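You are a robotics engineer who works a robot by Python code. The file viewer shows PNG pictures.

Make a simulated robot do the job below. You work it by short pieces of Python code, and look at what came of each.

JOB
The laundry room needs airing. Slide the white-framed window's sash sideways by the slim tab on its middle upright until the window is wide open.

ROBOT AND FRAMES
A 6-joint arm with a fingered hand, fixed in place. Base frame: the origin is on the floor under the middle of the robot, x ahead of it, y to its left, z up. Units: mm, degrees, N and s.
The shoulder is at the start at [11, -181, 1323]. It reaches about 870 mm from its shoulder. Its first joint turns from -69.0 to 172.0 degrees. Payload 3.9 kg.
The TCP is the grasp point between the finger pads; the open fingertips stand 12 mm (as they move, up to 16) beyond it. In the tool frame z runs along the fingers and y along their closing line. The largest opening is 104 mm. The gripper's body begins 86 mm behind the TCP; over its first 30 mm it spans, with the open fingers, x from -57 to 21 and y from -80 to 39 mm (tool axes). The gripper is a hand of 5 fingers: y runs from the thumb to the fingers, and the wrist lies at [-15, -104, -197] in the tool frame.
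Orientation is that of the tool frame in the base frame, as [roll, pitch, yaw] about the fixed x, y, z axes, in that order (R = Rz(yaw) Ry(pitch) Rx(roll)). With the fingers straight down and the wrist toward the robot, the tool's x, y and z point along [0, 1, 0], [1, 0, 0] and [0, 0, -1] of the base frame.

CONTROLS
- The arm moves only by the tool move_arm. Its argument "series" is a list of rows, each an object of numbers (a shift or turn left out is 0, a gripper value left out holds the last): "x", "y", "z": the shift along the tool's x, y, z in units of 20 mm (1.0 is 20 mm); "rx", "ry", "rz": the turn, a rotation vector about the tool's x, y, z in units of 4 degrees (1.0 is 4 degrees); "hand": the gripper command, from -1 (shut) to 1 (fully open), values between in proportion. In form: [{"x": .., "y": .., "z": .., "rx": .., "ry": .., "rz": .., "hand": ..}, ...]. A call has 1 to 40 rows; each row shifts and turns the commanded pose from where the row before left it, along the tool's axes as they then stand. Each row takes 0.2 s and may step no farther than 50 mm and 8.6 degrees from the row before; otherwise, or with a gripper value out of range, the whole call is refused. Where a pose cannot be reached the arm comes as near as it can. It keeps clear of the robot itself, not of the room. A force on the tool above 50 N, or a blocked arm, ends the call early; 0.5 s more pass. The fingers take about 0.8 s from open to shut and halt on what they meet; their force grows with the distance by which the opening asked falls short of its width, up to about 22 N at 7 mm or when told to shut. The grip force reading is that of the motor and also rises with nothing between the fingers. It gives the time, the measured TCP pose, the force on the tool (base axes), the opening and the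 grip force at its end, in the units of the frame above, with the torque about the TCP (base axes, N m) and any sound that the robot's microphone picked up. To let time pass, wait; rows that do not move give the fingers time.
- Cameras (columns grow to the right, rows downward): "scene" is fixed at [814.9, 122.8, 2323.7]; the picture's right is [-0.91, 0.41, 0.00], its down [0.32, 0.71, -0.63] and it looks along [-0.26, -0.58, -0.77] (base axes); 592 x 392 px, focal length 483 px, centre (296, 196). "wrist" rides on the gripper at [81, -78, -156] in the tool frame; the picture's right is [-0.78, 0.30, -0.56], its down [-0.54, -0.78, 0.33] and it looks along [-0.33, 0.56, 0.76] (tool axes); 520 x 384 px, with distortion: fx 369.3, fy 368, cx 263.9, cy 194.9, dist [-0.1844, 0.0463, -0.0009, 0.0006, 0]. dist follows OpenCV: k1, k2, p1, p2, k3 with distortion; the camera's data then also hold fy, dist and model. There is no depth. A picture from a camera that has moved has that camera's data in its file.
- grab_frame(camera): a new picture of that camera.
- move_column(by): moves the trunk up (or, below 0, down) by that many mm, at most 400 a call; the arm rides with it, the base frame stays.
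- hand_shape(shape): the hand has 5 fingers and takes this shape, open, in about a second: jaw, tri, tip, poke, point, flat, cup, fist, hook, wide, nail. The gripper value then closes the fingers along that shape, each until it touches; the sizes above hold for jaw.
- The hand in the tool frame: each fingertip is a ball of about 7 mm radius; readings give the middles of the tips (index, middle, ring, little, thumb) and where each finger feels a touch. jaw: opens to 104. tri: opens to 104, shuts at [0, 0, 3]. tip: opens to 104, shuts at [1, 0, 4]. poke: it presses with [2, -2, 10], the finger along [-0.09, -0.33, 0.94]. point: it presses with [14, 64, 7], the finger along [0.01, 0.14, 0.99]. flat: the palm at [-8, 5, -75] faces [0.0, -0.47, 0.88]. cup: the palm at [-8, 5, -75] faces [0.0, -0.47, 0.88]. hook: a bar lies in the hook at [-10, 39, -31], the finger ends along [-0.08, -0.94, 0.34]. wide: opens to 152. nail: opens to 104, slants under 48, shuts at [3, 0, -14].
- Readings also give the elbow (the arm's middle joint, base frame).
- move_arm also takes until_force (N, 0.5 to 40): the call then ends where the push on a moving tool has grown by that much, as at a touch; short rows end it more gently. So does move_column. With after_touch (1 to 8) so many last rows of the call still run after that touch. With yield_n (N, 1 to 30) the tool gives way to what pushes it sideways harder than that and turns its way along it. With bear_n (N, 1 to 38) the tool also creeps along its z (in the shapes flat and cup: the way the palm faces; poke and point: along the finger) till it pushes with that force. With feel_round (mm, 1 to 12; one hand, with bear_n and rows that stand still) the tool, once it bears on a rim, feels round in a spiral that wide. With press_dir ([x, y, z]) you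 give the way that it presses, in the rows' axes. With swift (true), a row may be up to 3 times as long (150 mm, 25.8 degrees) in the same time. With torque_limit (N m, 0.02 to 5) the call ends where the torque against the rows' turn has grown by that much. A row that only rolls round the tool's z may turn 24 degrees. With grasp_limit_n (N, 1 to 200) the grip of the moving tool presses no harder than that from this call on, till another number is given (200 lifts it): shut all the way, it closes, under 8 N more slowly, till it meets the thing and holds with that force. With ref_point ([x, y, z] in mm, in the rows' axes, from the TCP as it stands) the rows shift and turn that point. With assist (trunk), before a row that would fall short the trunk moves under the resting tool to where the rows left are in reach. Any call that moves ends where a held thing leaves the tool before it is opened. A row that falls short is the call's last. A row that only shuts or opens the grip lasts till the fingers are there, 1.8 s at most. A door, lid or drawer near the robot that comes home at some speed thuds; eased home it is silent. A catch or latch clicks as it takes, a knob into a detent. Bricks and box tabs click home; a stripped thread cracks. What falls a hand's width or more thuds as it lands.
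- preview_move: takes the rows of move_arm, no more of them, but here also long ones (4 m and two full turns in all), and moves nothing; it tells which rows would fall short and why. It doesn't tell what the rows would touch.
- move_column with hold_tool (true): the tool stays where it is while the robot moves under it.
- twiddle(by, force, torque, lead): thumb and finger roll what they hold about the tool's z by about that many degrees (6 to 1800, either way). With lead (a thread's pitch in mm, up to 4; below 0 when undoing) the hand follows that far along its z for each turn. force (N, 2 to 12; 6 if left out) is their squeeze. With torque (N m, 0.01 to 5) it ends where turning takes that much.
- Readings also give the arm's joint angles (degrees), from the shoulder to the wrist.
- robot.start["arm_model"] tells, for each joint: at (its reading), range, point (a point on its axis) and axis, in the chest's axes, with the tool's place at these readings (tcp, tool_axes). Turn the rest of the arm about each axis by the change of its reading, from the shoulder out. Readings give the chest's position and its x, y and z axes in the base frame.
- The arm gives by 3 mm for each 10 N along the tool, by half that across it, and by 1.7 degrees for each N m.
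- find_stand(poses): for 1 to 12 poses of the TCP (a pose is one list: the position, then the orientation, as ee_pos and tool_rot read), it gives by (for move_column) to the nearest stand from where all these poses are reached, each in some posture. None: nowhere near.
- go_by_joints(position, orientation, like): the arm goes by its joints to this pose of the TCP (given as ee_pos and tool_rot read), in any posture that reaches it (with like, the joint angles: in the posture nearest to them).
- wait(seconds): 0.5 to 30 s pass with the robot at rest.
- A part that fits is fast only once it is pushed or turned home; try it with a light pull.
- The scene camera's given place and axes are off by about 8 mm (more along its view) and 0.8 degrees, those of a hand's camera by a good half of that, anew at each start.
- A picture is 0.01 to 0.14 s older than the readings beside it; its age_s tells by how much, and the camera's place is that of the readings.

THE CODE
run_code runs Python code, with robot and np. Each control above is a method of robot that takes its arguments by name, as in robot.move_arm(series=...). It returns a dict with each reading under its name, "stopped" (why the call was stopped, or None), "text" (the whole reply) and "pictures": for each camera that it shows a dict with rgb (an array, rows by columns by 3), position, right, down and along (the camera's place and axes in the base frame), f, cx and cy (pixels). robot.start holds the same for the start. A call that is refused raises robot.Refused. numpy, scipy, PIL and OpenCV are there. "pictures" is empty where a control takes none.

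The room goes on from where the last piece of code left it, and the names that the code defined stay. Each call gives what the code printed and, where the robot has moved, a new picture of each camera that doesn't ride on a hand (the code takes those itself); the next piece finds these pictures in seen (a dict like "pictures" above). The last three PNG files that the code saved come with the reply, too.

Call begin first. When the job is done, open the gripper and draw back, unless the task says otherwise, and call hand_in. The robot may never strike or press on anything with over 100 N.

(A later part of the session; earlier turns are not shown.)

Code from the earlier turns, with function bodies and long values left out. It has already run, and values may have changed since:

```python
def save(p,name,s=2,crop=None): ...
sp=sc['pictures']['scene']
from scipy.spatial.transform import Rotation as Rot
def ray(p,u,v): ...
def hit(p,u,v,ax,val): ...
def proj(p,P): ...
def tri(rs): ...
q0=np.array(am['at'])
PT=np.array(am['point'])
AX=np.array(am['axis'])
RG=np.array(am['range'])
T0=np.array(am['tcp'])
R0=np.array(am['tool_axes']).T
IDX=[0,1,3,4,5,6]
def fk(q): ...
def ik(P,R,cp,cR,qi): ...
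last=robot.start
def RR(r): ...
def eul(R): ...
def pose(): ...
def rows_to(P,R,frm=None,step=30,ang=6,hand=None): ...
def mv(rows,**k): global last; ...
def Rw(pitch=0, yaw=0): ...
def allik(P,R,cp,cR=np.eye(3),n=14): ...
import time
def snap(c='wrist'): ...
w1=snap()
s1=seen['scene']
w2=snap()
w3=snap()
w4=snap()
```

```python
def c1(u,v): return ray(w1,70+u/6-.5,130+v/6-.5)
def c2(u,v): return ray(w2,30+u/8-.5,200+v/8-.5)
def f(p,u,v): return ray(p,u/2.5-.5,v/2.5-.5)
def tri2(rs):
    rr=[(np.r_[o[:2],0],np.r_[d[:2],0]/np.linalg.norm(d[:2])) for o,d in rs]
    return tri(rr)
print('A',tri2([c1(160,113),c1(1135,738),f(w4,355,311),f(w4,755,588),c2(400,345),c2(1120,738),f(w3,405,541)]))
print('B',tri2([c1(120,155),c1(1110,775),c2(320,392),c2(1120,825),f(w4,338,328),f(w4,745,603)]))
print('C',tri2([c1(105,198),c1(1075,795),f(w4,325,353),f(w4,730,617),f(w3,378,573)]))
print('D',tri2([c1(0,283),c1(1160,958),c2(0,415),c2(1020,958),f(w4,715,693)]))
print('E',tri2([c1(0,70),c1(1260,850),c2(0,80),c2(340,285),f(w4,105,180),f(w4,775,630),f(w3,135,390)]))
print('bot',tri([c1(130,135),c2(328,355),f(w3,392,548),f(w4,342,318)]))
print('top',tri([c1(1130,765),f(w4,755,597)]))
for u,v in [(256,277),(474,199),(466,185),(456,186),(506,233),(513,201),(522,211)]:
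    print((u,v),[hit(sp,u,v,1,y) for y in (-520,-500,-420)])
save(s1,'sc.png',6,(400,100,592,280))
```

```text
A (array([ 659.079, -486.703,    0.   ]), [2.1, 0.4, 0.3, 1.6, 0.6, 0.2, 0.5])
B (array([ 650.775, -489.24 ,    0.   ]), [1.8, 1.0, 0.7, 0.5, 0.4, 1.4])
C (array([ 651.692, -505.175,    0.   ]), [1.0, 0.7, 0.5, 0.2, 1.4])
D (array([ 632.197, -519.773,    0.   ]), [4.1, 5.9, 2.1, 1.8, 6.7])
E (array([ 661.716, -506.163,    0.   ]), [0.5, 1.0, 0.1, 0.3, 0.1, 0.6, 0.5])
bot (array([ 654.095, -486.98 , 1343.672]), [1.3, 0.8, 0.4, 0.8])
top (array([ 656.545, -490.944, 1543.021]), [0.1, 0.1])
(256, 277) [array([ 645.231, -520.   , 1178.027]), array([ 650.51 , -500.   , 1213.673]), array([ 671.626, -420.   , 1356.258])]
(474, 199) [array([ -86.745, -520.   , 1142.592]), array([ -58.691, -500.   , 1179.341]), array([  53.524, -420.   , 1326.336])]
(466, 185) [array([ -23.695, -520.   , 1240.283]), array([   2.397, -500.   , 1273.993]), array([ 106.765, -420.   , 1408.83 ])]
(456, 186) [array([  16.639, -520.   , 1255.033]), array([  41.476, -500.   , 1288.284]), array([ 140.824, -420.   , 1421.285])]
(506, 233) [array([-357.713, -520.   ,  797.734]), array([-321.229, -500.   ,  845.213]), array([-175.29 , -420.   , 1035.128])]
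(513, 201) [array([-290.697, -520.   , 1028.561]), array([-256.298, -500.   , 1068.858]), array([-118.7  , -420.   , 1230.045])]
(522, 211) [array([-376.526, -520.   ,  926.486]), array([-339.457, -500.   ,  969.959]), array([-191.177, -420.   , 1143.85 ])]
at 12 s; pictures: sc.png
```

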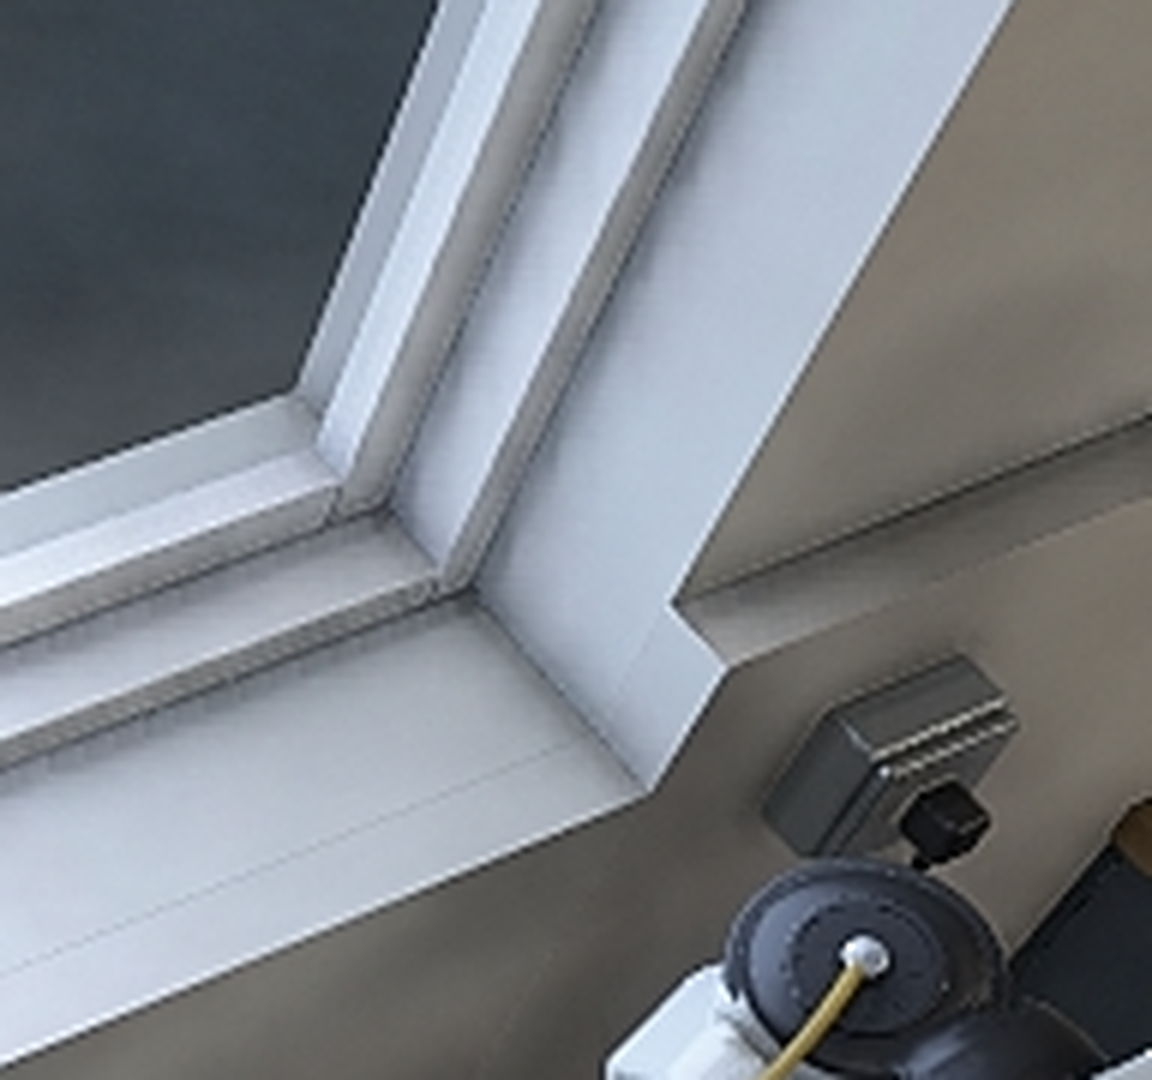

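```python
mv(rows_to([480,-330,1500],Rw(20,0),step=20,ang=4))
chest=[(last['trunk travel left (down, up)'],last['chest position'],last['chest axes'])]
for i in range(2):
    last=robot.move_column(by=-100,hold_tool=True);print(last['text'])
    chest.append((last['trunk travel left (down, up)'],last['chest position'],last['chest axes']))
```

```text
time_s: 13.3
ee_pos: [478.3, -329.7, 1501.6]
tool_rot: [0.4, 70.0, -89.6]
force: [-0.3, -0.3, -0.4]
ft_torque: [-0.03, 0.01, -0.01]
width: 104.0
grasp_force: 0.1
shape: jaw
fingertips: [[5.6, 57.6, 3.3], [-10.7, 58.9, 3.9], [-27.5, 58.8, -0.5], [-42.4, 57.3, -19.0], [0.6, -59.8, 2.7]]
joint angles: [54.4, -16.0, 0.0, 105.4, -72.5, -58.2, -86.4]
elbow: [286.2, -90.5, 1161.3]
joints allow a turn about the tool's z of: [190.0, -120.0]
trunk travel left (down, up): [-425.0, 33.0]
chest position: [-27.8, -2.3, 1321.1]
chest axes: [[1.0, 0.0, -0.0048], [0.0, 1.0, 0.0014], [0.0048, -0.0014, 1.0]]
time_s: 15.3
ee_pos: [478.4, -329.5, 1501.9]
tool_rot: [0.1, 70.0, -89.9]
force: [0.2, 0.4, 0.2]
ft_torque: [0.0, 0.03, -0.03]
width: 104.0
grasp_force: 0.1
shape: jaw
fingertips: [[5.6, 57.6, 3.3], [-10.7, 58.9, 3.9], [-27.5, 58.8, -0.5], [-42.4, 57.3, -19.0], [0.6, -59.8, 2.7]]
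joint angles: [74.9, -14.5, 0.0, 97.5, -68.2, -66.0, -94.6]
elbow: [336.5, -97.1, 1148.6]
trunk travel left (down, up): [-325.0, 133.0]
chest position: [-14.6, -0.8, 1219.5]
chest axes: [[0.9988, 0.0001, -0.0497], [0.0, 1.0, 0.0016], [0.0497, -0.0016, 0.9988]]
time_s: 17.5
ee_pos: [477.6, -328.6, 1502.6]
tool_rot: [0.4, 70.0, -89.6]
force: [-0.2, 0.2, 1.0]
ft_torque: [-0.01, -0.03, 0.01]
width: 104.0
grasp_force: 0.0
shape: jaw
fingertips: [[5.6, 57.6, 3.3], [-10.7, 58.9, 3.9], [-27.5, 58.8, -0.5], [-42.4, 57.3, -19.0], [0.6, -59.8, 2.7]]
joint angles: [98.5, -12.4, 0.0, 85.8, -64.8, -72.3, -98.6]
elbow: [369.5, -109.2, 1149.4]
trunk travel left (down, up): [-225.0, 233.0]
chest position: [10.1, -2.9, 1119.3]
chest axes: [[0.9897, 0.0002, -0.1434], [0.0, 1.0, 0.0016], [0.1434, -0.0016, 0.9897]]
at 17 s; pictures: scene
```

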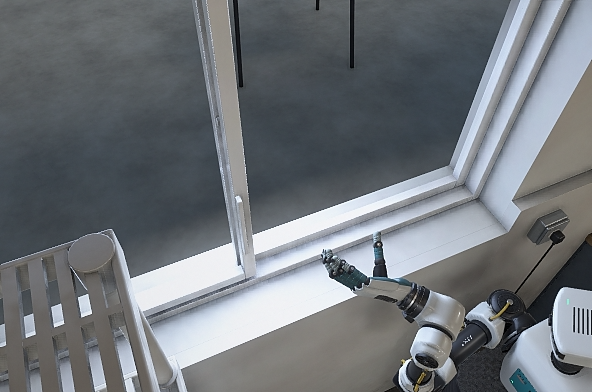

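```python
mv(rows_to([480,-330,1440],Rw(25,0),step=20,ang=4))
for i in range(2):
    last=robot.move_column(by=-100,hold_tool=True);print(last['text'])
    chest.append((last['trunk travel left (down, up)'],last['chest position'],last['chest axes']))
```

```text
time_s: 18.7
ee_pos: [480.6, -331.3, 1437.8]
tool_rot: [0.8, 65.1, -89.2]
force: [0.0, -0.6, 0.1]
ft_torque: [-0.03, 0.02, -0.02]
width: 104.0
grasp_force: 0.1
shape: jaw
fingertips: [[5.6, 57.6, 3.3], [-10.7, 58.9, 3.9], [-27.5, 58.8, -0.5], [-42.4, 57.3, -19.0], [0.6, -59.8, 2.7]]
joint angles: [84.5, -14.0, 0.0, 98.9, -65.0, -65.2, -102.7]
elbow: [363.6, -101.0, 1067.4]
joints allow a turn about the tool's z of: [50.0, -120.0]
trunk travel left (down, up): [-225.0, 233.0]
chest position: [10.0, -2.9, 1119.4]
chest axes: [[0.9897, 0.0002, -0.1432], [0.0, 1.0, 0.0016], [0.1432, -0.0016, 0.9897]]
time_s: 20.9
ee_pos: [480.1, -331.0, 1438.2]
tool_rot: [0.8, 65.1, -89.3]
force: [0.0, -0.4, 0.9]
ft_torque: [0.01, 0.02, 0.02]
width: 104.0
grasp_force: 0.1
shape: jaw
fingertips: [[5.6, 57.6, 3.3], [-10.7, 58.9, 3.9], [-27.5, 58.8, -0.5], [-42.4, 57.3, -19.0], [0.6, -59.8, 2.7]]
joint angles: [112.7, -11.6, 0.0, 85.7, -61.5, -72.1, -106.5]
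elbow: [401.3, -115.7, 1070.3]
trunk travel left (down, up): [-125.0, 333.0]
chest position: [48.3, -0.2, 1012.0]
chest axes: [[0.9592, 0.0004, -0.2828], [0.0, 1.0, 0.0016], [0.2828, -0.0015, 0.9592]]
time_s: 23.2
ee_pos: [479.9, -331.3, 1438.9]
tool_rot: [0.8, 65.1, -89.3]
force: [0.2, 0.4, -0.2]
ft_torque: [0.0, -0.03, -0.01]
width: 104.0
grasp_force: 0.1
shape: jaw
fingertips: [[5.6, 57.6, 3.3], [-10.7, 58.9, 3.9], [-27.5, 58.8, -0.5], [-42.4, 57.3, -19.0], [0.6, -59.8, 2.7]]
joint angles: [148.2, -8.6, 0.0, 60.0, -58.4, -73.9, -103.2]
elbow: [396.2, -134.3, 1068.6]
trunk travel left (down, up): [-25.0, 433.0]
chest position: [96.8, -1.8, 891.8]
chest axes: [[0.8854, 0.0007, -0.4648], [0.0, 1.0, 0.0017], [0.4648, -0.0015, 0.8854]]
at 23 s; pictures: scene
```

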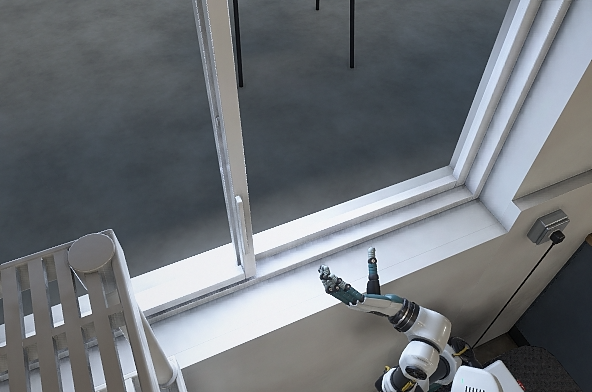

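```python
from scipy.interpolate import CubicSpline
dzs=np.array([-400,-300,-200,-100,0.]);cx=CubicSpline(dzs,[96.8,48.3,10,-14.6,-27.6]);cz=CubicSpline(dzs,[891.8,1012,1119.3,1219.5,1321.1]);cpit=CubicSpline(dzs,np.arcsin([.4648,.2828,.1433,.0497,.005]))
def chest_at(dz): return np.array([cx(dz),-2,cz(dz)]),Rot.from_euler('y',float(cpit(dz))).as_matrix()
AXn=AX/np.maximum(np.linalg.norm(AX,axis=1,keepdims=True),1e-9)
def fkv(Q):
    n=len(Q);R=np.tile(np.eye(3),(n,1,1));t=np.zeros((n,3));pts=[];axs=[]
    for i in range(7):
        pts.append(R@PT[i]+t);axs.append(R@AXn[i])
        if i==2: continue
        a=np.radians(Q[:,i]-q0[i]);k=AXn[i];K=np.array([[0,-k[2],k[1]],[k[2],0,-k[0]],[-k[1],k[0],0]])
        Ri=np.eye(3)+np.sin(a)[:,None,None]*K+(1-np.cos(a))[:,None,None]*(K@K)
        t=t+np.einsum('nij,nj->ni',R,PT[i]-Ri@PT[i]);R=R@Ri
    return R@T0+t,R@R0,np.stack(pts,1),np.stack(axs,1)
def ikv(P,R,CP,CR,Q,it=25):
    Pc=np.einsum('nji,nj->ni',CR,P-CP);Rc=CR.transpose(0,2,1)@R;Q=Q.copy()
    for k in range(it+1):
        p,r,pts,axs=fkv(Q)
        e=np.concatenate([Pc-p,300*Rot.from_matrix(Rc@r.transpose(0,2,1)).as_rotvec()],1)
        if k==it: break
        J=np.concatenate([np.cross(axs[:,IDX],p[:,None]-pts[:,IDX]),300*axs[:,IDX]],2).transpose(0,2,1)
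        d=np.linalg.solve(J.transpose(0,2,1)@J+100*np.eye(6),np.einsum('nji,nj->ni',J,e)[...,None])[...,0]
        d=np.degrees(d);d*=np.minimum(1,25/np.abs(d).max(1).clip(1e-9))[:,None]
        Q[:,IDX]=np.clip(Q[:,IDX]+d,RG[IDX,0],RG[IDX,1])
    return Q,np.linalg.norm(e,axis=1),np.einsum('nij,nkj->nki',CR,pts)+CP[:,None]
def envd(X):
    x,y,z=X[...,0],X[...,1],X[...,2]
    def box(*a): return np.sqrt(sum(np.maximum(v,0)**2 for v in a))
    return np.minimum.reduce([y+506,box(y+365,z-1165),box(x+80,y+390),box(x+80,y+360,z-1260),box(870-x)])
def Rg(p,yw,fl=0): return Rw(p,yw)@(np.diag([-1,-1,1.]) if fl else np.eye(3))
import itertools
def clear(P,R,pts):
    S=[(pts[:,3],60),(pts[:,4],60),(pts[:,5],55),((pts[:,3]+pts[:,1])/2,55),((pts[:,4]+pts[:,5])/2,55),(pts[:,6],45),(P+R@np.array([81,-78,-156.]),30),(P+R@np.array([-18,-20,-100.]),50),(P+R@np.array([-15,-55,-135.]),45)]
    return np.min([envd(a)-r for a,r in S],0)
def margin(Q): return np.minimum(Q[:,IDX]-RG[IDX,0],RG[IDX,1]-Q[:,IDX]).min(1)
t=time.time()
combos=list(itertools.product((1380,1440,1505),(-20,0,15,30,45),(-30,-15,0,15),(0,-100,-200,-300,-400)))
xs=np.arange(655,-30,-20.)
res={}
for fl,seed in [(0,[70,10,0,60,-55,-54,-45]),(0,[70,20,0,70,140,60,117]),(1,[70,10,0,60,-55,-54,135]),(1,[70,20,0,70,140,60,-63])]:
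    R=np.array([Rg(c[1],c[2],fl) for c in combos]);CH=[chest_at(c[3]) for c in combos];CP=np.array([c[0] for c in CH]);CR=np.array([c[1] for c in CH])
    Q=np.tile(np.array(seed,float),(len(combos),1));ok=[];Qs=[]
    for x in xs:
        P=np.array([[x,-497,c[0]] for c in combos],float)
        Q,e,pts=ikv(P,R,CP,CR,Q,it=12 if x<655 else 30)
        ok.append((e<2)&(margin(Q)>2)&(clear(P,R,pts)>10));Qs.append(Q.copy())
    ok=np.array(ok).T;res[(fl,seed[4])]=(ok,np.array(Qs))
    print('flip',fl,seed)
    for i in np.argsort(-ok.sum(1))[:10]: print(combos[i],''.join('#' if o else '.' for o in ok[i]))
    print(' end:')
    for i in np.argsort(-(ok[:,-12:].sum(1)*10+ok.sum(1)))[:8]: print(combos[i],''.join('#' if o else '.' for o in ok[i]),Qs[-1][i].round(0))
print(time.time()-t)
```

```text
flip 0 [70, 10, 0, 60, -55, -54, -45]
(1380, 15, -15, -300) #################################..
(1440, 30, -15, -300) #################################..
(1505, 15, -15, -200) ..################################.
(1380, 15, -30, -300) ...################################
(1440, 15, -15, -300) ..################################.
(1380, 0, -15, -300) ..################################.
(1505, 0, -15, -200) ....##############################.
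(1505, 0, -30, -100) .....##############################
(1440, 15, -30, -300) .....##############################
(1440, 0, -30, -200) .....##############################
 end:
(1380, 15, -30, -300) ...################################ [ 154.   19.    0.  110.  -58.  -99. -164.]
(1505, 15, -30, -200) .....############################## [ 140.   18.    0.  110.  -58.  -97. -157.]
(1440, 0, -30, -200) .....############################## [ 138.   22.    0.  112.  -66. -104. -150.]
(1505, 0, -30, -100) .....############################## [ 125.   27.    0.  121.  -63. -109. -149.]
(1440, 15, -30, -300) .....############################## [ 159.   15.    0.   97.  -61.  -92. -157.]
(1380, 0, -30, -300) .....############################## [ 158.   17.    0.   98.  -70.  -98. -149.]
(1505, 0, -30, -200) .......############################ [ 144.   16.    0.   97.  -70.  -98. -143.]
(1440, -20, -30, -200) .......############################ [ 146.   21.    0.   95.  -77. -108. -133.]
flip 0 [70, 20, 0, 70, 140, 60, 117]
(1505, 0, -30, -200) ......#############################
(1505, -20, -30, -200) .........##########################
(1380, -20, -30, -300) .......#############.......########
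(1505, 15, -15, -300) ....###########...........#######..
(1505, 0, 0, -300) .....#################.............
(1505, 30, -30, -400) ..........###############..........
(1505, -20, -30, -300) ................#############......
(1380, 15, -30, -400) .....############..................
(1440, -20, -30, -200) ......############.................
(1505, 0, -15, 0) ###########...#....................
 end:
(1505, 0, -30, -200) ......############################# [142.  28.   0. 120. 117. 110.  19.]
(1505, -20, -30, -200) .........########################## [150.  20.   0. 104.  98. 109.  33.]
(1380, -20, -30, -300) .......#############.......######## [163.  20.   0. 105.  96. 108.  28.]
(1505, 15, -15, -300) ....###########...........#######.. [170.  22.   0.  97. 132. 110.  15.]
(1505, -20, -30, -300) ................#############...... [170.  12.   0.  68.  94. 102.  50.]
(1505, 30, -30, -400) ..........###############.......... [170.  20.   0.  83. 136.  86.   9.]
(1505, 30, -15, -300) ..######.......................##.. [169.  32.   0. 104. 153. 113.  10.]
(1505, 30, -30, -300) .....########....................#. [160.  32.   0. 110. 147. 101.   7.]
flip 1 [70, 10, 0, 60, -55, -54, 135]
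(1505, 0, 15, -200) ........##########################.
(1505, -20, 15, -100) ........##########################.
(1440, -20, 15, -200) ........##########################.
(1440, 0, 15, -300) ........##########################.
(1505, 15, 15, -300) .........#########################.
(1505, -20, 15, -200) ...........#######################.
(1440, -20, 15, -300) ............######################.
(1505, 0, 15, -300) ............######################.
(1380, 0, 15, -400) .........#####################.....
(1505, -20, 0, -200) ...............####################
 end:
(1505, 0, 0, -300) ...............#################### [ 154.   21.    0.   76. -103.  -66.   64.]
(1505, -20, 0, -200) ...............#################### [ 135.   26.    0.   87. -105.  -83.   52.]
(1440, -20, 0, -300) ...............#################### [ 155.   22.    0.   75. -110.  -79.   55.]
(1505, -20, 0, -100) ................################### [111.  40.   0. 109. -93. -94.  45.]
(1505, -20, 15, -100) ........##########################. [120.  33.   0. 112. -87. -95.  31.]
(1440, -20, 15, -200) ........##########################. [134.  27.   0. 103. -91. -89.  32.]
(1440, 0, 15, -300) ........##########################. [154.  19.   0.  92. -85. -74.  42.]
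(1505, 0, 15, -200) ........##########################. [134.  24.   0. 104. -81. -79.  41.]
flip 1 [70, 20, 0, 70, 140, 60, -63]
(1505, -20, 15, -100) .......###########################.
(1505, 0, 15, -300) ..........########################.
(1380, 0, 0, -400) ...........#######################.
(1505, -20, 0, -100) .............######################
(1440, -20, 0, -200) ............##############.....####
(1505, 0, -15, -300) .................##################
(1505, -20, -15, -100) .................##################
(1380, 0, -15, -400) ..............################.....
(1505, 0, -30, -300) ....................###############
(1380, 15, 15, -400) ......##############...............
 end:
(1505, -20, 0, -100) .............###################### [ 108.   40.    0.  133.   85.   94. -157.]
(1505, -20, -15, -100) .................################## [ 100.   44.    0.  128.   75.   91. -144.]
(1505, 0, -15, -300) .................################## [ 147.   21.    0.   97.   71.   56. -126.]
(1505, -20, 15, -100) .......###########################. [ 117.   37.    0.  136.   93.  100. -171.]
(1505, 0, -30, -300) ....................############### [ 145.   23.    0.   89.   51.   56. -106.]
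(1505, 0, 15, -300) ..........########################. [ 159.   17.    0.  101.   96.   74. -152.]
(1505, -20, -30, -100) .....................############## [  95.   48.    0.  121.   65.   92. -132.]
(1505, -20, -15, -300) ......................############# [ 160.   14.    0.   72.   48.   74. -120.]
14.356090068817139
at 23 s; pictures: none, as the robot has not moved
```

```python
combos=list(itertools.product((1380,1410,1440),(0,5,10,15),(-22,-18,-14,-10,-5),(-200,-230,-260,-290,-320)))
R=np.array([Rg(c[1],c[2],0) for c in combos]);CH=[chest_at(c[3]) for c in combos];CP=np.array([c[0] for c in CH]);CR=np.array([c[1] for c in CH])
Q=np.tile(np.array([100,10,0,40,-55,-54,-45],float),(len(combos),1));ok=[];Qs=[];cl=[]
for x in xs:
    P=np.array([[x,-495,c[0]] for c in combos],float)
    Q,e,pts=ikv(P,R,CP,CR,Q,it=12 if x<655 else 30)
    ok.append((e<2)&(margin(Q)>4)&(clear(P,R,pts)>5));Qs.append(Q.copy());cl.append(clear(P,R,pts))
ok=np.array(ok).T;Qs=np.array(Qs);cl=np.array(cl)
sc_=ok.sum(1)+100*ok[:,0]-np.array([c[1] for c in combos])/100
for i in np.argsort(-sc_)[:30]: print(combos[i],''.join('#' if o else '.' for o in ok[i]),Qs[0,i].round(0),Qs[-2,i].round(0),np.abs(Qs[:,i,5]).max().round(),cl[-4:,i].round())
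```

```text
(1380, 15, -14, -320) #################################.. [132.   9.   0.  13. -83. -55. -45.] [ 167.   15.    0.  102.  -54. -111. -162.] 111.0 [ 41.  22.   2. -15.]
(1380, 15, -18, -290) #################################.. [128.   9.   0.   7. -90. -58. -37.] [ 157.   18.    0.  112.  -54. -111. -164.] 111.0 [52. 32. 13. -6.]
(1380, 10, -14, -290) ############################....... [127.   8.   0.  13. -81. -58. -42.] [ 160.   17.    0.  107.  -57. -114. -161.] 114.0 [47. 28. 10. -3.]
(1410, 15, -14, -260) ############################....... [121.   9.   0.  15. -84. -55. -42.] [ 154.   19.    0.  113.  -52. -115. -164.] 115.0 [48. 30. 15.  5.]
(1380, 10, -10, -320) ###########################........ [134.   8.   0.  14. -75. -56. -49.] [ 170.   15.    0.   97.  -56. -113. -158.] 113.0 [36. 17.  1. -9.]
(1440, 15, -10, -260) ###########################........ [128.   9.   0.   7. -83. -51. -41.] [ 158.   17.    0.  105.  -51. -115. -161.] 115.0 [41. 25. 12. -1.]
(1380, 15, -14, -290) ###########################........ [121.   9.   0.  23. -80. -56. -48.] [ 159.   18.    0.  111.  -53. -115. -165.] 115.0 [ 41.  22.   2. -15.]
(1410, 15, -10, -290) ###########################........ [126.   9.   0.  18. -78. -53. -50.] [ 164.   16.    0.  103.  -52. -115. -161.] 115.0 [39. 22.  8. -1.]
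(1380, 15, -10, -320) ###########################........ [127.   9.   0.  25. -74. -54. -55.] [ 169.   16.    0.  101.  -53. -114. -162.] 114.0 [ 31.  11.  -8. -24.]
(1410, 15, -5, -320) ##########################......... [133.   9.   0.  20. -70. -51. -58.] [ 170.   14.    0.   92.  -50. -115. -158.] 115.0 [28. 12.  1. -9.]
(1440, 15, -5, -290) ##########################......... [133.   9.   0.  12. -74. -49. -51.] [ 168.   15.    0.   95.  -50. -115. -157.] 115.0 [28. 12.  1. -9.]
(1380, 5, -14, -260) #########################.......... [123.   8.   0.  12. -78. -61. -38.] [ 154.   20.    0.  111.  -59. -115. -160.] 115.0 [54. 37. 22.  8.]
(1380, 10, -10, -290) #########################.......... [122.   8.   0.  25. -72. -57. -51.] [ 163.   18.    0.  105.  -55. -115. -161.] 115.0 [36. 17.  1. -9.]
(1410, 10, -10, -260) #########################.......... [122.   8.   0.  18. -76. -56. -46.] [ 158.   18.    0.  108.  -55. -115. -161.] 115.0 [45. 30. 13.  0.]
(1410, 10, -14, -230) #########################.......... [118.   8.   0.  13. -82. -58. -37.] [ 149.   21.    0.  117.  -54. -115. -162.] 115.0 [56. 39. 22.  8.]
(1440, 10, -10, -230) #########################.......... [124.   9.   0.   7. -81. -54. -38.] [ 153.   19.    0.  109.  -54. -115. -160.] 115.0 [45. 30. 13.  0.]
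(1410, 15, -10, -260) #########################.......... [116.   9.   0.  27. -76. -53. -51.] [ 157.   19.    0.  111.  -50. -115. -164.] 115.0 [39. 22.  8. -1.]
(1380, 15, -10, -290) #########################.......... [118.   9.   0.  32. -73. -55. -55.] [ 162.   19.    0.  109.  -51. -115. -165.] 115.0 [ 31.  11.  -8. -24.]
(1440, 15, -10, -230) #########################.......... [116.   9.   0.  20. -79. -52. -45.] [ 152.   20.    0.  113.  -50. -115. -163.] 115.0 [41. 25. 12. -1.]
(1380, 5, -10, -290) ########################........... [128.   8.   0.  16. -72. -59. -46.] [ 164.   17.    0.  102.  -59. -115. -158.] 115.0 [43. 27. 13.  0.]
(1440, 10, -10, -200) ########################........... [113.   8.   0.  19. -77. -55. -42.] [ 147.   22.    0.  117.  -53. -115. -162.] 115.0 [42. 28. 13.  0.]
(1440, 10, -5, -260) ########################........... [127.   8.   0.  14. -71. -52. -49.] [ 163.   16.    0.  100.  -53. -115. -157.] 115.0 [31. 18.  2. -8.]
(1410, 10, -5, -290) ########################........... [127.   8.   0.  22. -67. -54. -55.] [ 168.   16.    0.   97.  -53. -115. -157.] 115.0 [31. 18.  2. -8.]
(1380, 10, -14, -260) ########################........... [117.   8.   0.  22. -79. -59. -44.] [ 153.   21.    0.  115.  -55. -115. -163.] 115.0 [47. 28. 10. -3.]
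(1380, 15, -5, -320) ########################........... [124.   9.   0.  35. -65. -53. -64.] [ 170.   16.    0.   99.  -50. -115. -161.] 115.0 [ 19.  -1. -21. -28.]
(1440, 15, -5, -260) ########################........... [121.   9.   0.  25. -70. -50. -55.] [ 162.   17.    0.  104.  -49. -115. -160.] 115.0 [28. 12.  1. -9.]
(1410, 15, -5, -290) ########################........... [122.   9.   0.  30. -67. -52. -60.] [ 167.   17.    0.  101.  -49. -115. -161.] 115.0 [28. 12.  1. -9.]
(1410, 5, -10, -230) #######################............ [118.   8.   0.  18. -73. -59. -42.] [ 152.   20.    0.  112.  -57. -115. -160.] 115.0 [43. 29. 14.  0.]
(1410, 5, -5, -290) #######################............ [135.   8.   0.   8. -70. -55. -47.] [ 169.   15.    0.   93.  -57. -115. -154.] 115.0 [32. 18.  3. -8.]
(1380, 5, -5, -320) #######################............ [135.   8.   0.  18. -65. -58. -54.] [ 170.   14.    0.   91.  -57. -115. -154.] 115.0 [30. 14.  3. -8.]
at 23 s; pictures: none, as the robot has not moved
```

```python
last=robot.move_column(by=150,hold_tool=True);print(last['text'])
G1=Rg(4,-6)
r=rows_to([600,-420,1400],G1,step=20,ang=4,hand=-0.2)
r+=rows_to([655,-450,1400],G1,frm=(np.array([600,-420,1400.]),G1),step=15,hand=-0.2)
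print(robot.preview_move(series=r)['text'])
print(robot.preview_move(series=r+rows_to([655,-497,1400],G1,frm=(np.array([655,-450,1400.]),G1))+rows_to([155,-497,1400],G1,frm=(np.array([655,-497,1400.]),G1),step=25))['text'])
mv(r)
w5=snap();save(w5,'w5.png',2.5)
```

```text
time_s: 26.2
ee_pos: [482.5, -331.7, 1437.6]
tool_rot: [0.5, 65.1, -89.4]
force: [-0.4, 0.1, 0.1]
ft_torque: [0.02, 0.02, 0.01]
width: 104.0
grasp_force: 0.0
shape: jaw
fingertips: [[5.6, 57.6, 3.3], [-10.7, 58.9, 3.9], [-27.5, 58.8, -0.5], [-42.4, 57.3, -19.0], [0.6, -59.8, 2.7]]
joint angles: [98.0, -12.9, 0.0, 93.1, -63.2, -69.0, -105.2]
elbow: [386.4, -108.4, 1067.5]
trunk travel left (down, up): [-175.0, 283.0]
chest position: [27.8, -1.7, 1065.6]
chest axes: [[0.9779, 0.0003, -0.2092], [0.0, 1.0, 0.0016], [0.2092, -0.0015, 0.9779]]
every row is in reach
fingertips at the last pose, as now bent (base frame): [[711.0, -460.0, 1395.0], [712.0, -459.0, 1412.0], [713.0, -454.0, 1429.0], [713.0, -434.0, 1442.0], [595.0, -446.0, 1401.0]]
would fall short: row 34, 35 (row 34: joint 5 at its end (1 is at the shoulder); short by 9.0 mm and 0.0 degrees; another posture of the arm reaches the last pose; with assist the robot looks for a place from which the rows are in reach)
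fingertips at the last pose, as now bent (base frame): [[210.0, -505.0, 1395.0], [211.0, -505.0, 1412.0], [212.0, -499.0, 1429.0], [212.0, -479.0, 1443.0], [94.0, -491.0, 1401.0]]
time_s: 29.2
ee_pos: [653.3, -449.2, 1402.8]
tool_rot: [-0.5, 85.9, -96.8]
force: [0.4, -0.1, -0.5]
ft_torque: [0.01, 0.01, -0.01]
width: 39.7
grasp_force: 0.0
shape: jaw
fingertips: [[6.4, 27.7, 4.0], [-10.7, 27.1, 4.2], [-27.0, 29.5, 0.7], [-42.2, 30.8, -12.4], [-0.1, -27.9, 2.6]]
joint angles: [116.3, 3.3, 0.0, 31.3, -67.3, -63.9, -52.6]
elbow: [377.3, -197.9, 1169.4]
joints allow a turn about the tool's z of: [90.0, -10.0]
trunk travel left (down, up): [-175.0, 283.0]
chest position: [29.1, -2.4, 1066.7]
chest axes: [[0.9778, 0.0005, -0.2097], [0.0, 1.0, 0.0024], [0.2097, -0.0023, 0.9778]]
at 29 s; pictures: scene, w5.png
```

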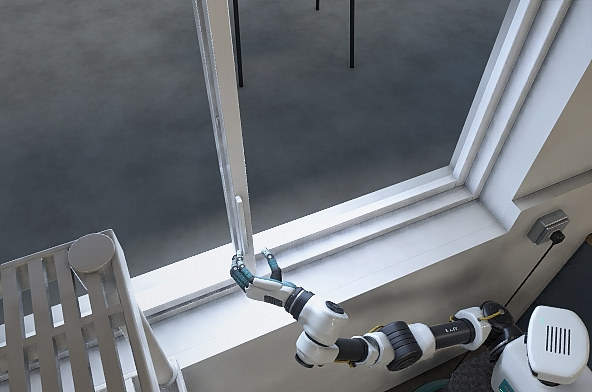

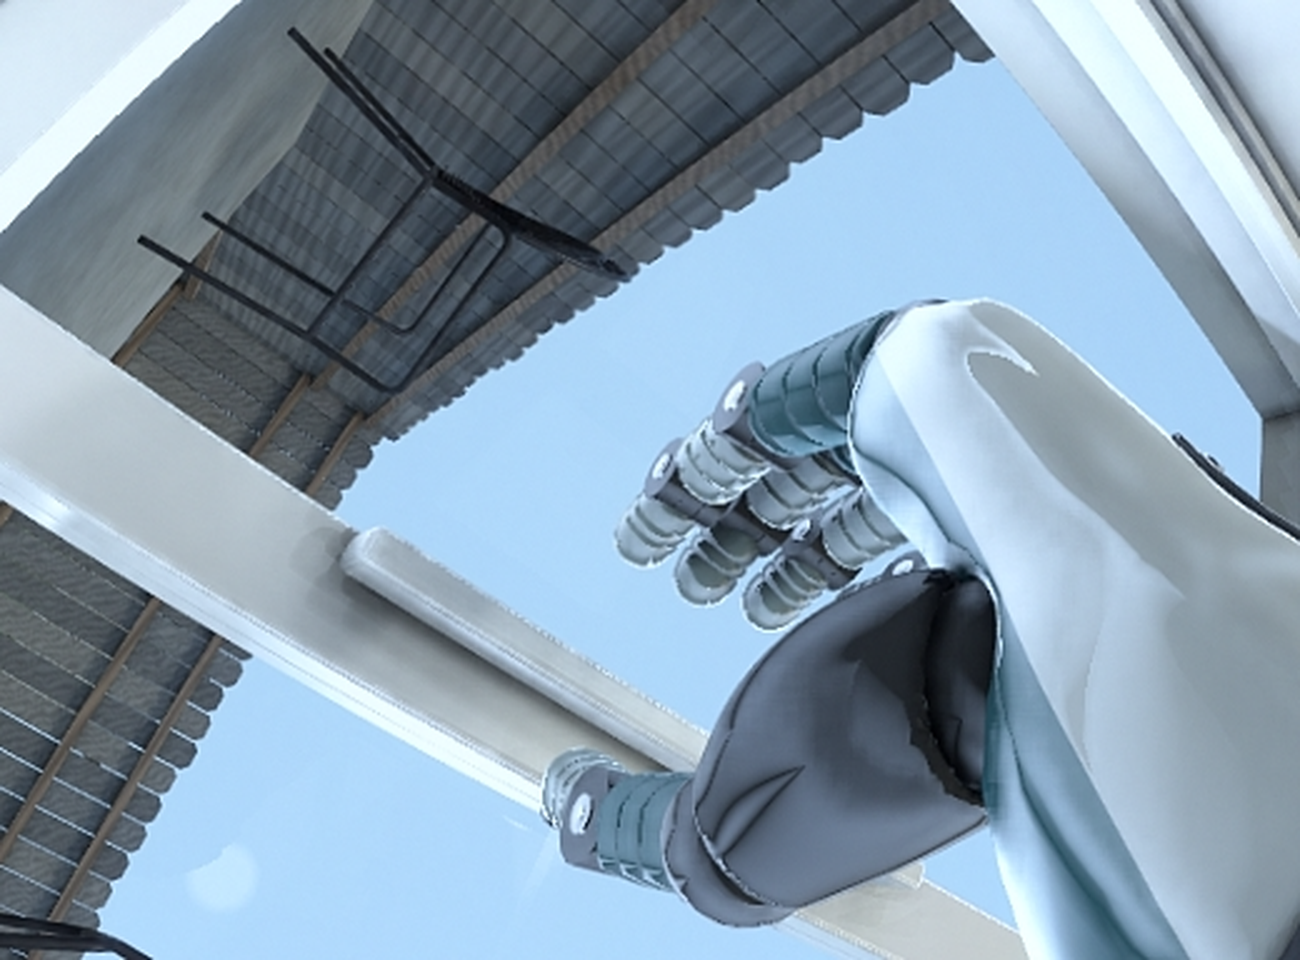

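```python
def tips():
    p,R=pose();return np.array(last['fingertips'])@R.T+p
print(tips());print(proj(w5,tips())*2.5+1.25)
print(proj(w5,[[659,-488,1343],[651,-488,1343],[651,-506,1343],[659,-488,1543],[662,-506,1300],[627,-506,1300]])*2.5+1.25)
mv(rows_to([657,-470,1400],G1,step=10,hand=-0.45)+[{}]*2)
print(tips())
mv(rows_to([657,-508,1400],G1,step=2),until_force=2.5)
print(tips())
w6=snap();save(w6,'w6.png',2.5)
```

```text
[[ 680.341 -456.66  1396.685]
 [ 679.867 -455.579 1413.756]
 [ 682.774 -451.215 1429.763]
 [ 685.628 -437.291 1443.986]
 [ 625.285 -448.708 1403.103]]
[[674.192 547.486]
 [730.538 588.047]
 [794.354 610.105]
 [880.224 623.768]
 [620.355 793.482]]
[[377.706 518.742]
 [359.649 548.884]
 [336.895 560.184]
 [929.917 863.553]
 [204.18  417.071]
 [113.354 544.971]]
time_s: 30.3
ee_pos: [656.8, -470.7, 1398.6]
tool_rot: [-1.6, 85.9, -97.5]
force: [0.4, 1.3, 0.0]
mean force: [-0.19, 0.16, 0.24]
ft_torque: [-0.02, 0.05, -0.03]
width: 29.9
grasp_force: 0.1
shape: jaw
fingertips: [[5.8, 22.1, 4.3], [-11.2, 21.6, 4.7], [-26.8, 22.5, 0.0], [-41.8, 25.1, -12.0], [0.2, -22.9, 3.6]]
joint angles: [116.8, 5.3, 0.0, 29.8, -65.9, -61.6, -52.6]
elbow: [373.1, -214.2, 1173.4]
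joints allow a turn about the tool's z of: [80.0, -10.0]
trunk travel left (down, up): [-175.0, 283.0]
chest position: [29.0, -2.5, 1066.7]
chest axes: [[0.9778, 0.0005, -0.2096], [0.0, 1.0, 0.0024], [0.2096, -0.0024, 0.9778]]
[[ 678.288 -477.651 1393.078]
 [ 677.908 -476.791 1410.064]
 [ 679.431 -471.115 1425.286]
 [ 683.386 -458.413 1439.385]
 [ 633.651 -471.93  1398.704]]
time_s: 34.1
ee_pos: [658.3, -498.1, 1398.8]
tool_rot: [-3.0, 85.9, -99.0]
force: [0.8, 2.6, 0.2]
ft_torque: [-0.03, -0.03, -0.07]
width: 30.0
grasp_force: 0.0
shape: jaw
fingertips: [[5.8, 22.1, 4.3], [-11.2, 21.6, 4.7], [-26.8, 22.5, 0.0], [-41.8, 25.1, -12.0], [0.2, -22.9, 3.6]]
touch: [-, -, -, -, [3.7, -23.7, 11.4]]
joint angles: [118.8, 7.9, 0.0, 25.1, -65.8, -58.3, -50.9]
elbow: [368.4, -226.6, 1183.3]
joints allow a turn about the tool's z of: [80.0, -10.0]
trunk travel left (down, up): [-175.0, 282.0]
chest position: [29.1, -2.0, 1066.7]
chest axes: [[0.9778, 0.0004, -0.2096], [0.0, 1.0, 0.002], [0.2096, -0.0019, 0.9778]]
stopped in row 17: the force on the tool changed by as much as was asked; the commanded pose now lies on the row's line, as far along as the tool got
[[ 679.766 -505.088 1393.239]
 [ 679.417 -504.232 1410.226]
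 [ 680.976 -498.562 1425.447]
 [ 684.979 -485.871 1439.542]
 [ 635.149 -499.289 1398.943]]
at 34 s; pictures: scene, w6.png
```

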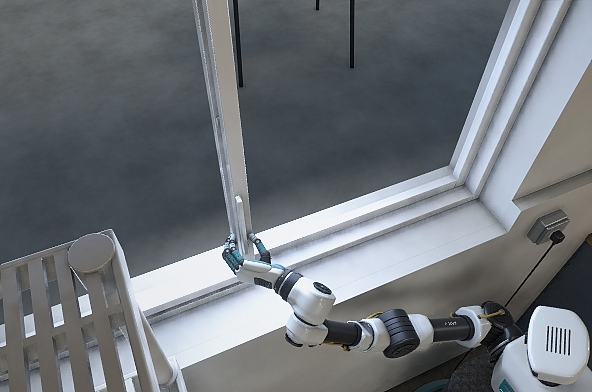

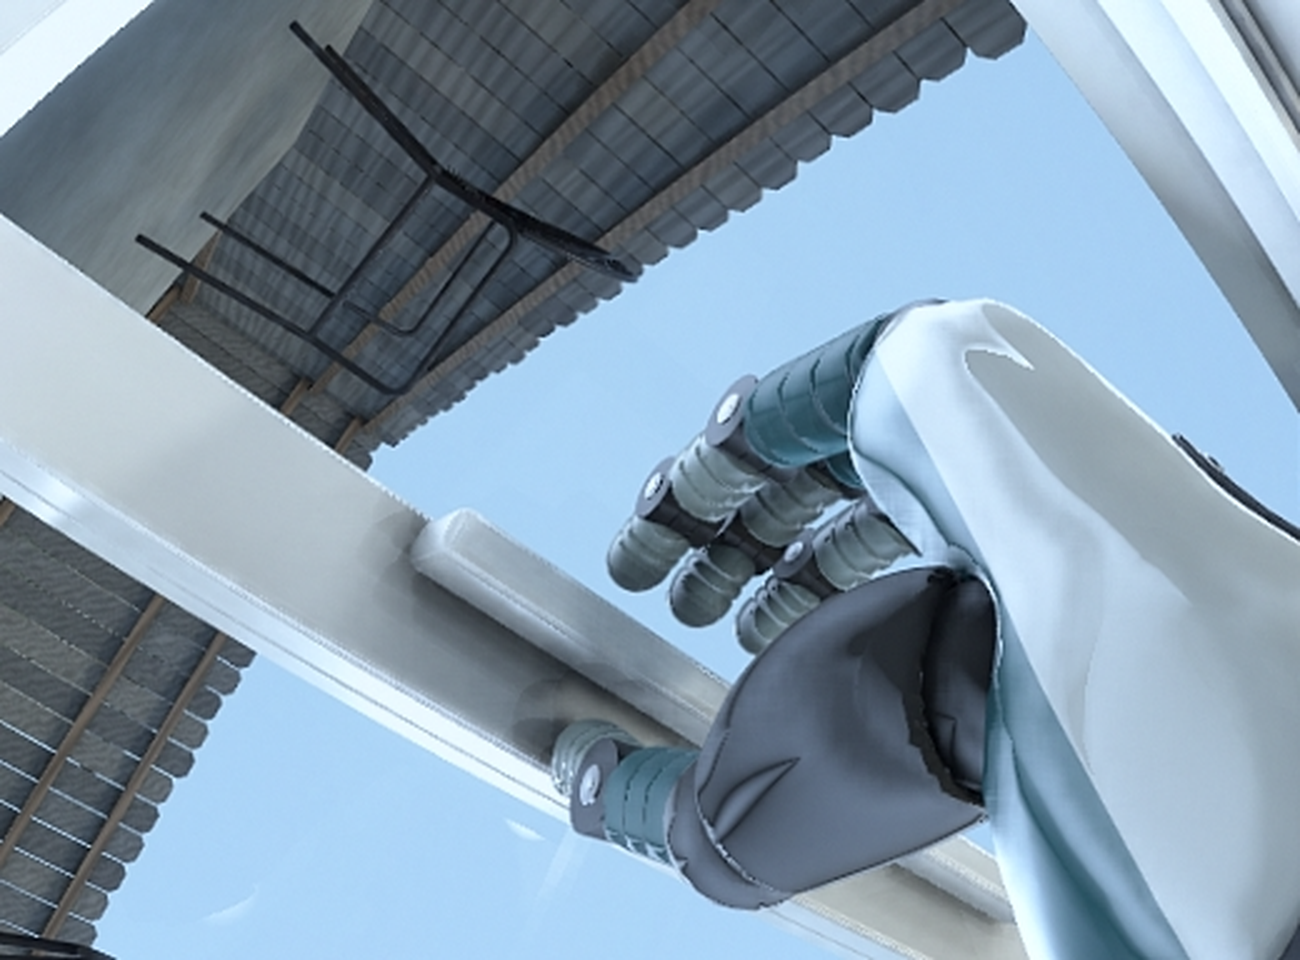

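```python
mv(rows_to([654.5,-493,1399],G1,step=3)+[{}]*2)
mv([{'hand':-0.7},{},{'hand':-1.0},{},{},{}])
print(tips())
w7=snap();save(w7,'w7.png',2.5)
```

```text
time_s: 35.4
ee_pos: [653.8, -493.7, 1398.6]
tool_rot: [5.4, 86.2, -90.7]
force: [-0.3, 0.0, 0.0]
mean force: [0.23, 0.2, 0.2]
ft_torque: [0.02, 0.01, -0.02]
width: 30.0
grasp_force: 0.0
shape: jaw
fingertips: [[5.8, 22.1, 4.3], [-11.2, 21.6, 4.7], [-26.8, 22.5, 0.0], [-41.8, 25.1, -12.0], [0.2, -22.9, 3.6]]
joint angles: [117.4, 7.5, 0.0, 28.7, -64.8, -59.7, -52.2]
elbow: [372.1, -225.2, 1178.5]
joints allow a turn about the tool's z of: [80.0, -10.0]
trunk travel left (down, up): [-175.0, 282.0]
chest position: [29.0, -2.6, 1066.7]
chest axes: [[0.9778, 0.0005, -0.2096], [0.0, 1.0, 0.0026], [0.2096, -0.0025, 0.9778]]
time_s: 37.9
ee_pos: [653.8, -493.9, 1398.6]
tool_rot: [4.2, 86.3, -91.7]
force: [0.0, -0.4, -0.1]
mean force: [0.17, -0.04, 0.04]
ft_torque: [0.02, 0.09, 0.05]
width: 12.9
grasp_force: 22.3
shape: jaw
fingertips: [[6.1, 12.4, 2.6], [-11.1, 12.9, 3.5], [-26.7, 12.1, -0.1], [-43.1, 12.0, -12.5], [0.7, -7.6, 1.7]]
touch: [[6.0, 8.5, 2.5], [-10.9, 8.2, 3.5], [-26.4, 7.3, 0.8], -, [0.2, -3.1, 0.2]]
joint angles: [117.4, 7.5, 0.0, 28.8, -64.6, -59.7, -52.6]
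elbow: [372.1, -225.2, 1178.5]
joints allow a turn about the tool's z of: [80.0, -10.0]
trunk travel left (down, up): [-175.0, 282.0]
chest position: [29.1, -2.8, 1066.7]
chest axes: [[0.9778, 0.0006, -0.2097], [0.0, 1.0, 0.0027], [0.2097, -0.0027, 0.9778]]
[[ 665.856 -498.147 1392.739]
 [ 666.293 -497.982 1409.963]
 [ 665.897 -493.32  1425.295]
 [ 667.103 -479.944 1440.862]
 [ 646.064 -494.853 1397.975]]
at 38 s; pictures: scene, w7.png
```

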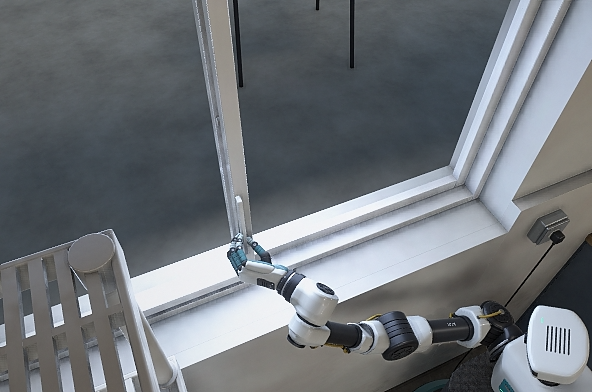

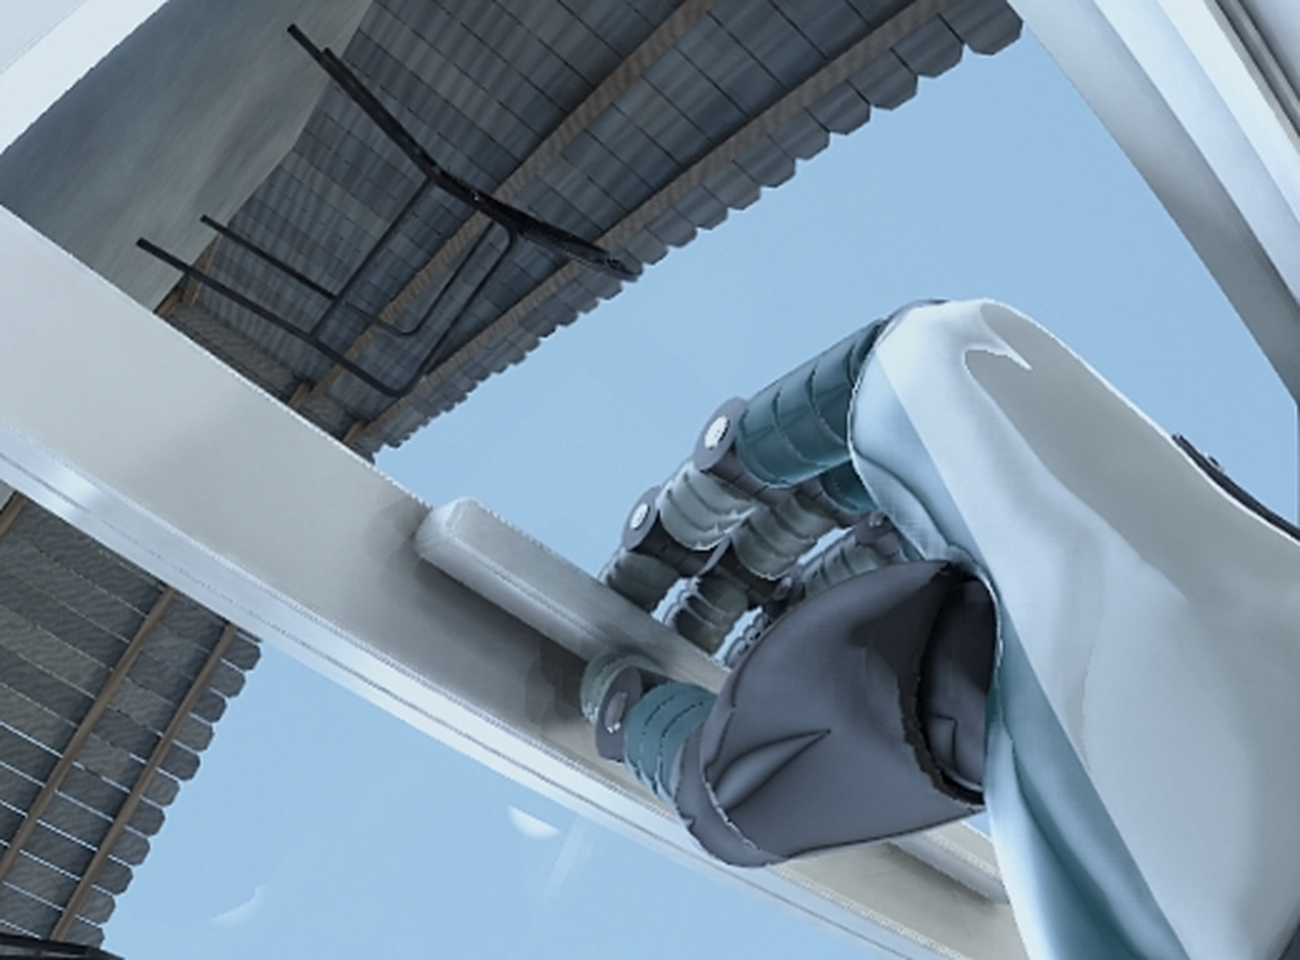

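```python
Rc=pose()[1]
def shift(d,n,R=None):
    R=Rc if R is None else R
    v=R.T@np.array(d,float)/n/20
    return [dict(x=float(v[0]),y=float(v[1]),z=float(v[2]))]*n
mv(shift([-30,0,0],10),until_force=30)
print(tips())
w8=snap();save(w8,'w8.png',2)
```

```text
time_s: 40.3
ee_pos: [629.3, -494.5, 1398.3]
tool_rot: [3.0, 86.2, -92.5]
force: [12.3, -2.6, 2.9]
ft_torque: [-0.03, 0.16, 0.09]
width: 12.9
grasp_force: 21.8
shape: jaw
fingertips: [[6.6, 14.2, 3.1], [-11.0, 14.0, 4.1], [-27.1, 14.3, 1.4], [-43.4, 10.6, -11.8], [1.5, -6.7, 0.5]]
touch: [[5.8, 9.7, 4.7], [-11.0, 9.5, 4.2], [-26.7, 8.9, 0.5], -, [0.7, -0.2, 0.4]]
joint angles: [112.2, 7.6, 0.0, 43.8, -59.1, -64.3, -62.4]
elbow: [379.8, -224.4, 1146.0]
joints allow a turn about the tool's z of: [100.0, -20.0]
trunk travel left (down, up): [-175.0, 282.0]
chest position: [30.9, -2.6, 1066.5]
chest axes: [[0.9772, 0.0007, -0.2125], [-0.0001, 1.0, 0.0031], [0.2125, -0.003, 0.9772]]
[[ 643.119 -499.375 1391.969]
 [ 642.875 -499.184 1409.596]
 [ 643.479 -495.465 1425.483]
 [ 641.107 -480.921 1440.86 ]
 [ 622.579 -494.455 1396.813]]
at 40 s; pictures: scene, w8.png
```

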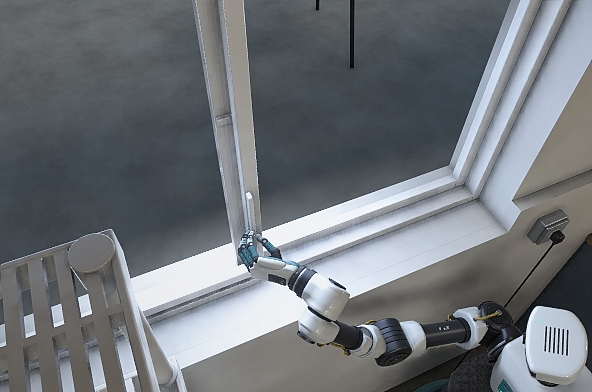

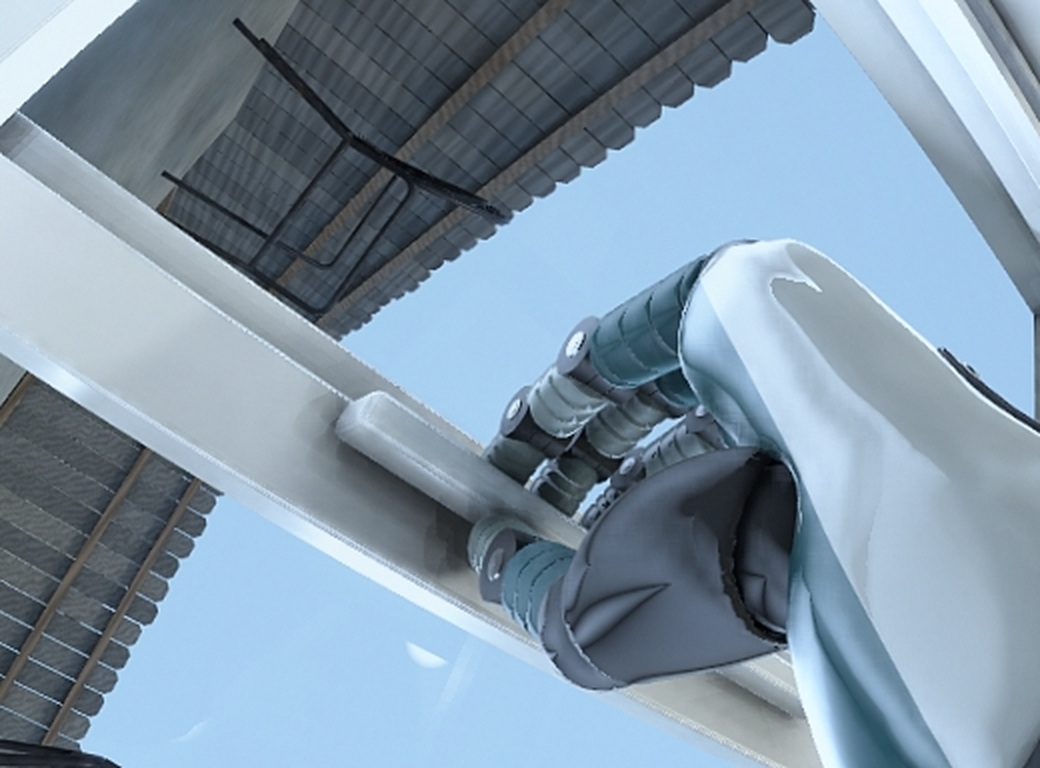

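```python
def brief():
    print(last['ee_pos'],last['tool_rot'],'F',last['force'],'w',last['width'],'q',last['joint angles'],last.get('touch'),last['stopped'],[l for l in last['text'].split('\n') if 'sound' in l or 'reach' in l])
def mq(rows,**k):
    global last
    last=robot.move_arm(series=rows,**k);brief();return last
for i in range(4):
    mq(shift([-60,0,0],12),until_force=20)
    if last['stopped'] or last['width']<8 or abs(last['force'][1])>10: break
w8=snap();save(w8,'w8.png',2)
```

```text
[567.1, -493.7, 1399.1] [3.1, 86.3, -92.3] F [11.8, -4.0, 2.8] w 12.1 q [106.7, 8.3, 0.0, 63.6, -53.3, -72.6, -75.2] [[6.2, 9.9, 3.7], [-10.2, 9.2, 3.7], [-27.2, 8.4, 2.0], None, [1.3, -1.8, -0.1]] None []
[507.8, -494.2, 1398.4] [4.5, 86.2, -90.9] F [11.0, -2.4, 5.7] w 11.4 q [104.3, 9.5, 0.0, 78.2, -49.8, -80.1, -85.0] [[6.3, 9.0, 3.2], [-10.3, 8.8, 3.7], [-27.3, 9.0, 1.5], None, [1.1, -1.4, 1.1]] None []
[447.7, -494.1, 1397.6] [1.5, 86.3, -93.9] F [10.1, -2.2, 1.6] w 12.0 q [104.1, 11.0, 0.0, 89.6, -47.4, -87.6, -93.7] [[4.4, 9.5, 4.5], [-10.8, 9.3, 3.9], [-27.1, 9.0, 0.3], None, [0.0, -1.3, 1.2]] None []
[389.7, -494.0, 1397.9] [-3.6, 86.2, -99.1] F [11.1, -4.3, 0.2] w 12.0 q [106.0, 12.5, 0.0, 98.8, -46.0, -95.1, -102.0] [[4.4, 9.0, 3.9], [-11.3, 9.3, 3.7], [-28.8, 8.3, 0.8], None, [0.2, -0.7, 1.3]] None []
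at 52 s; pictures: scene, w8.png
```

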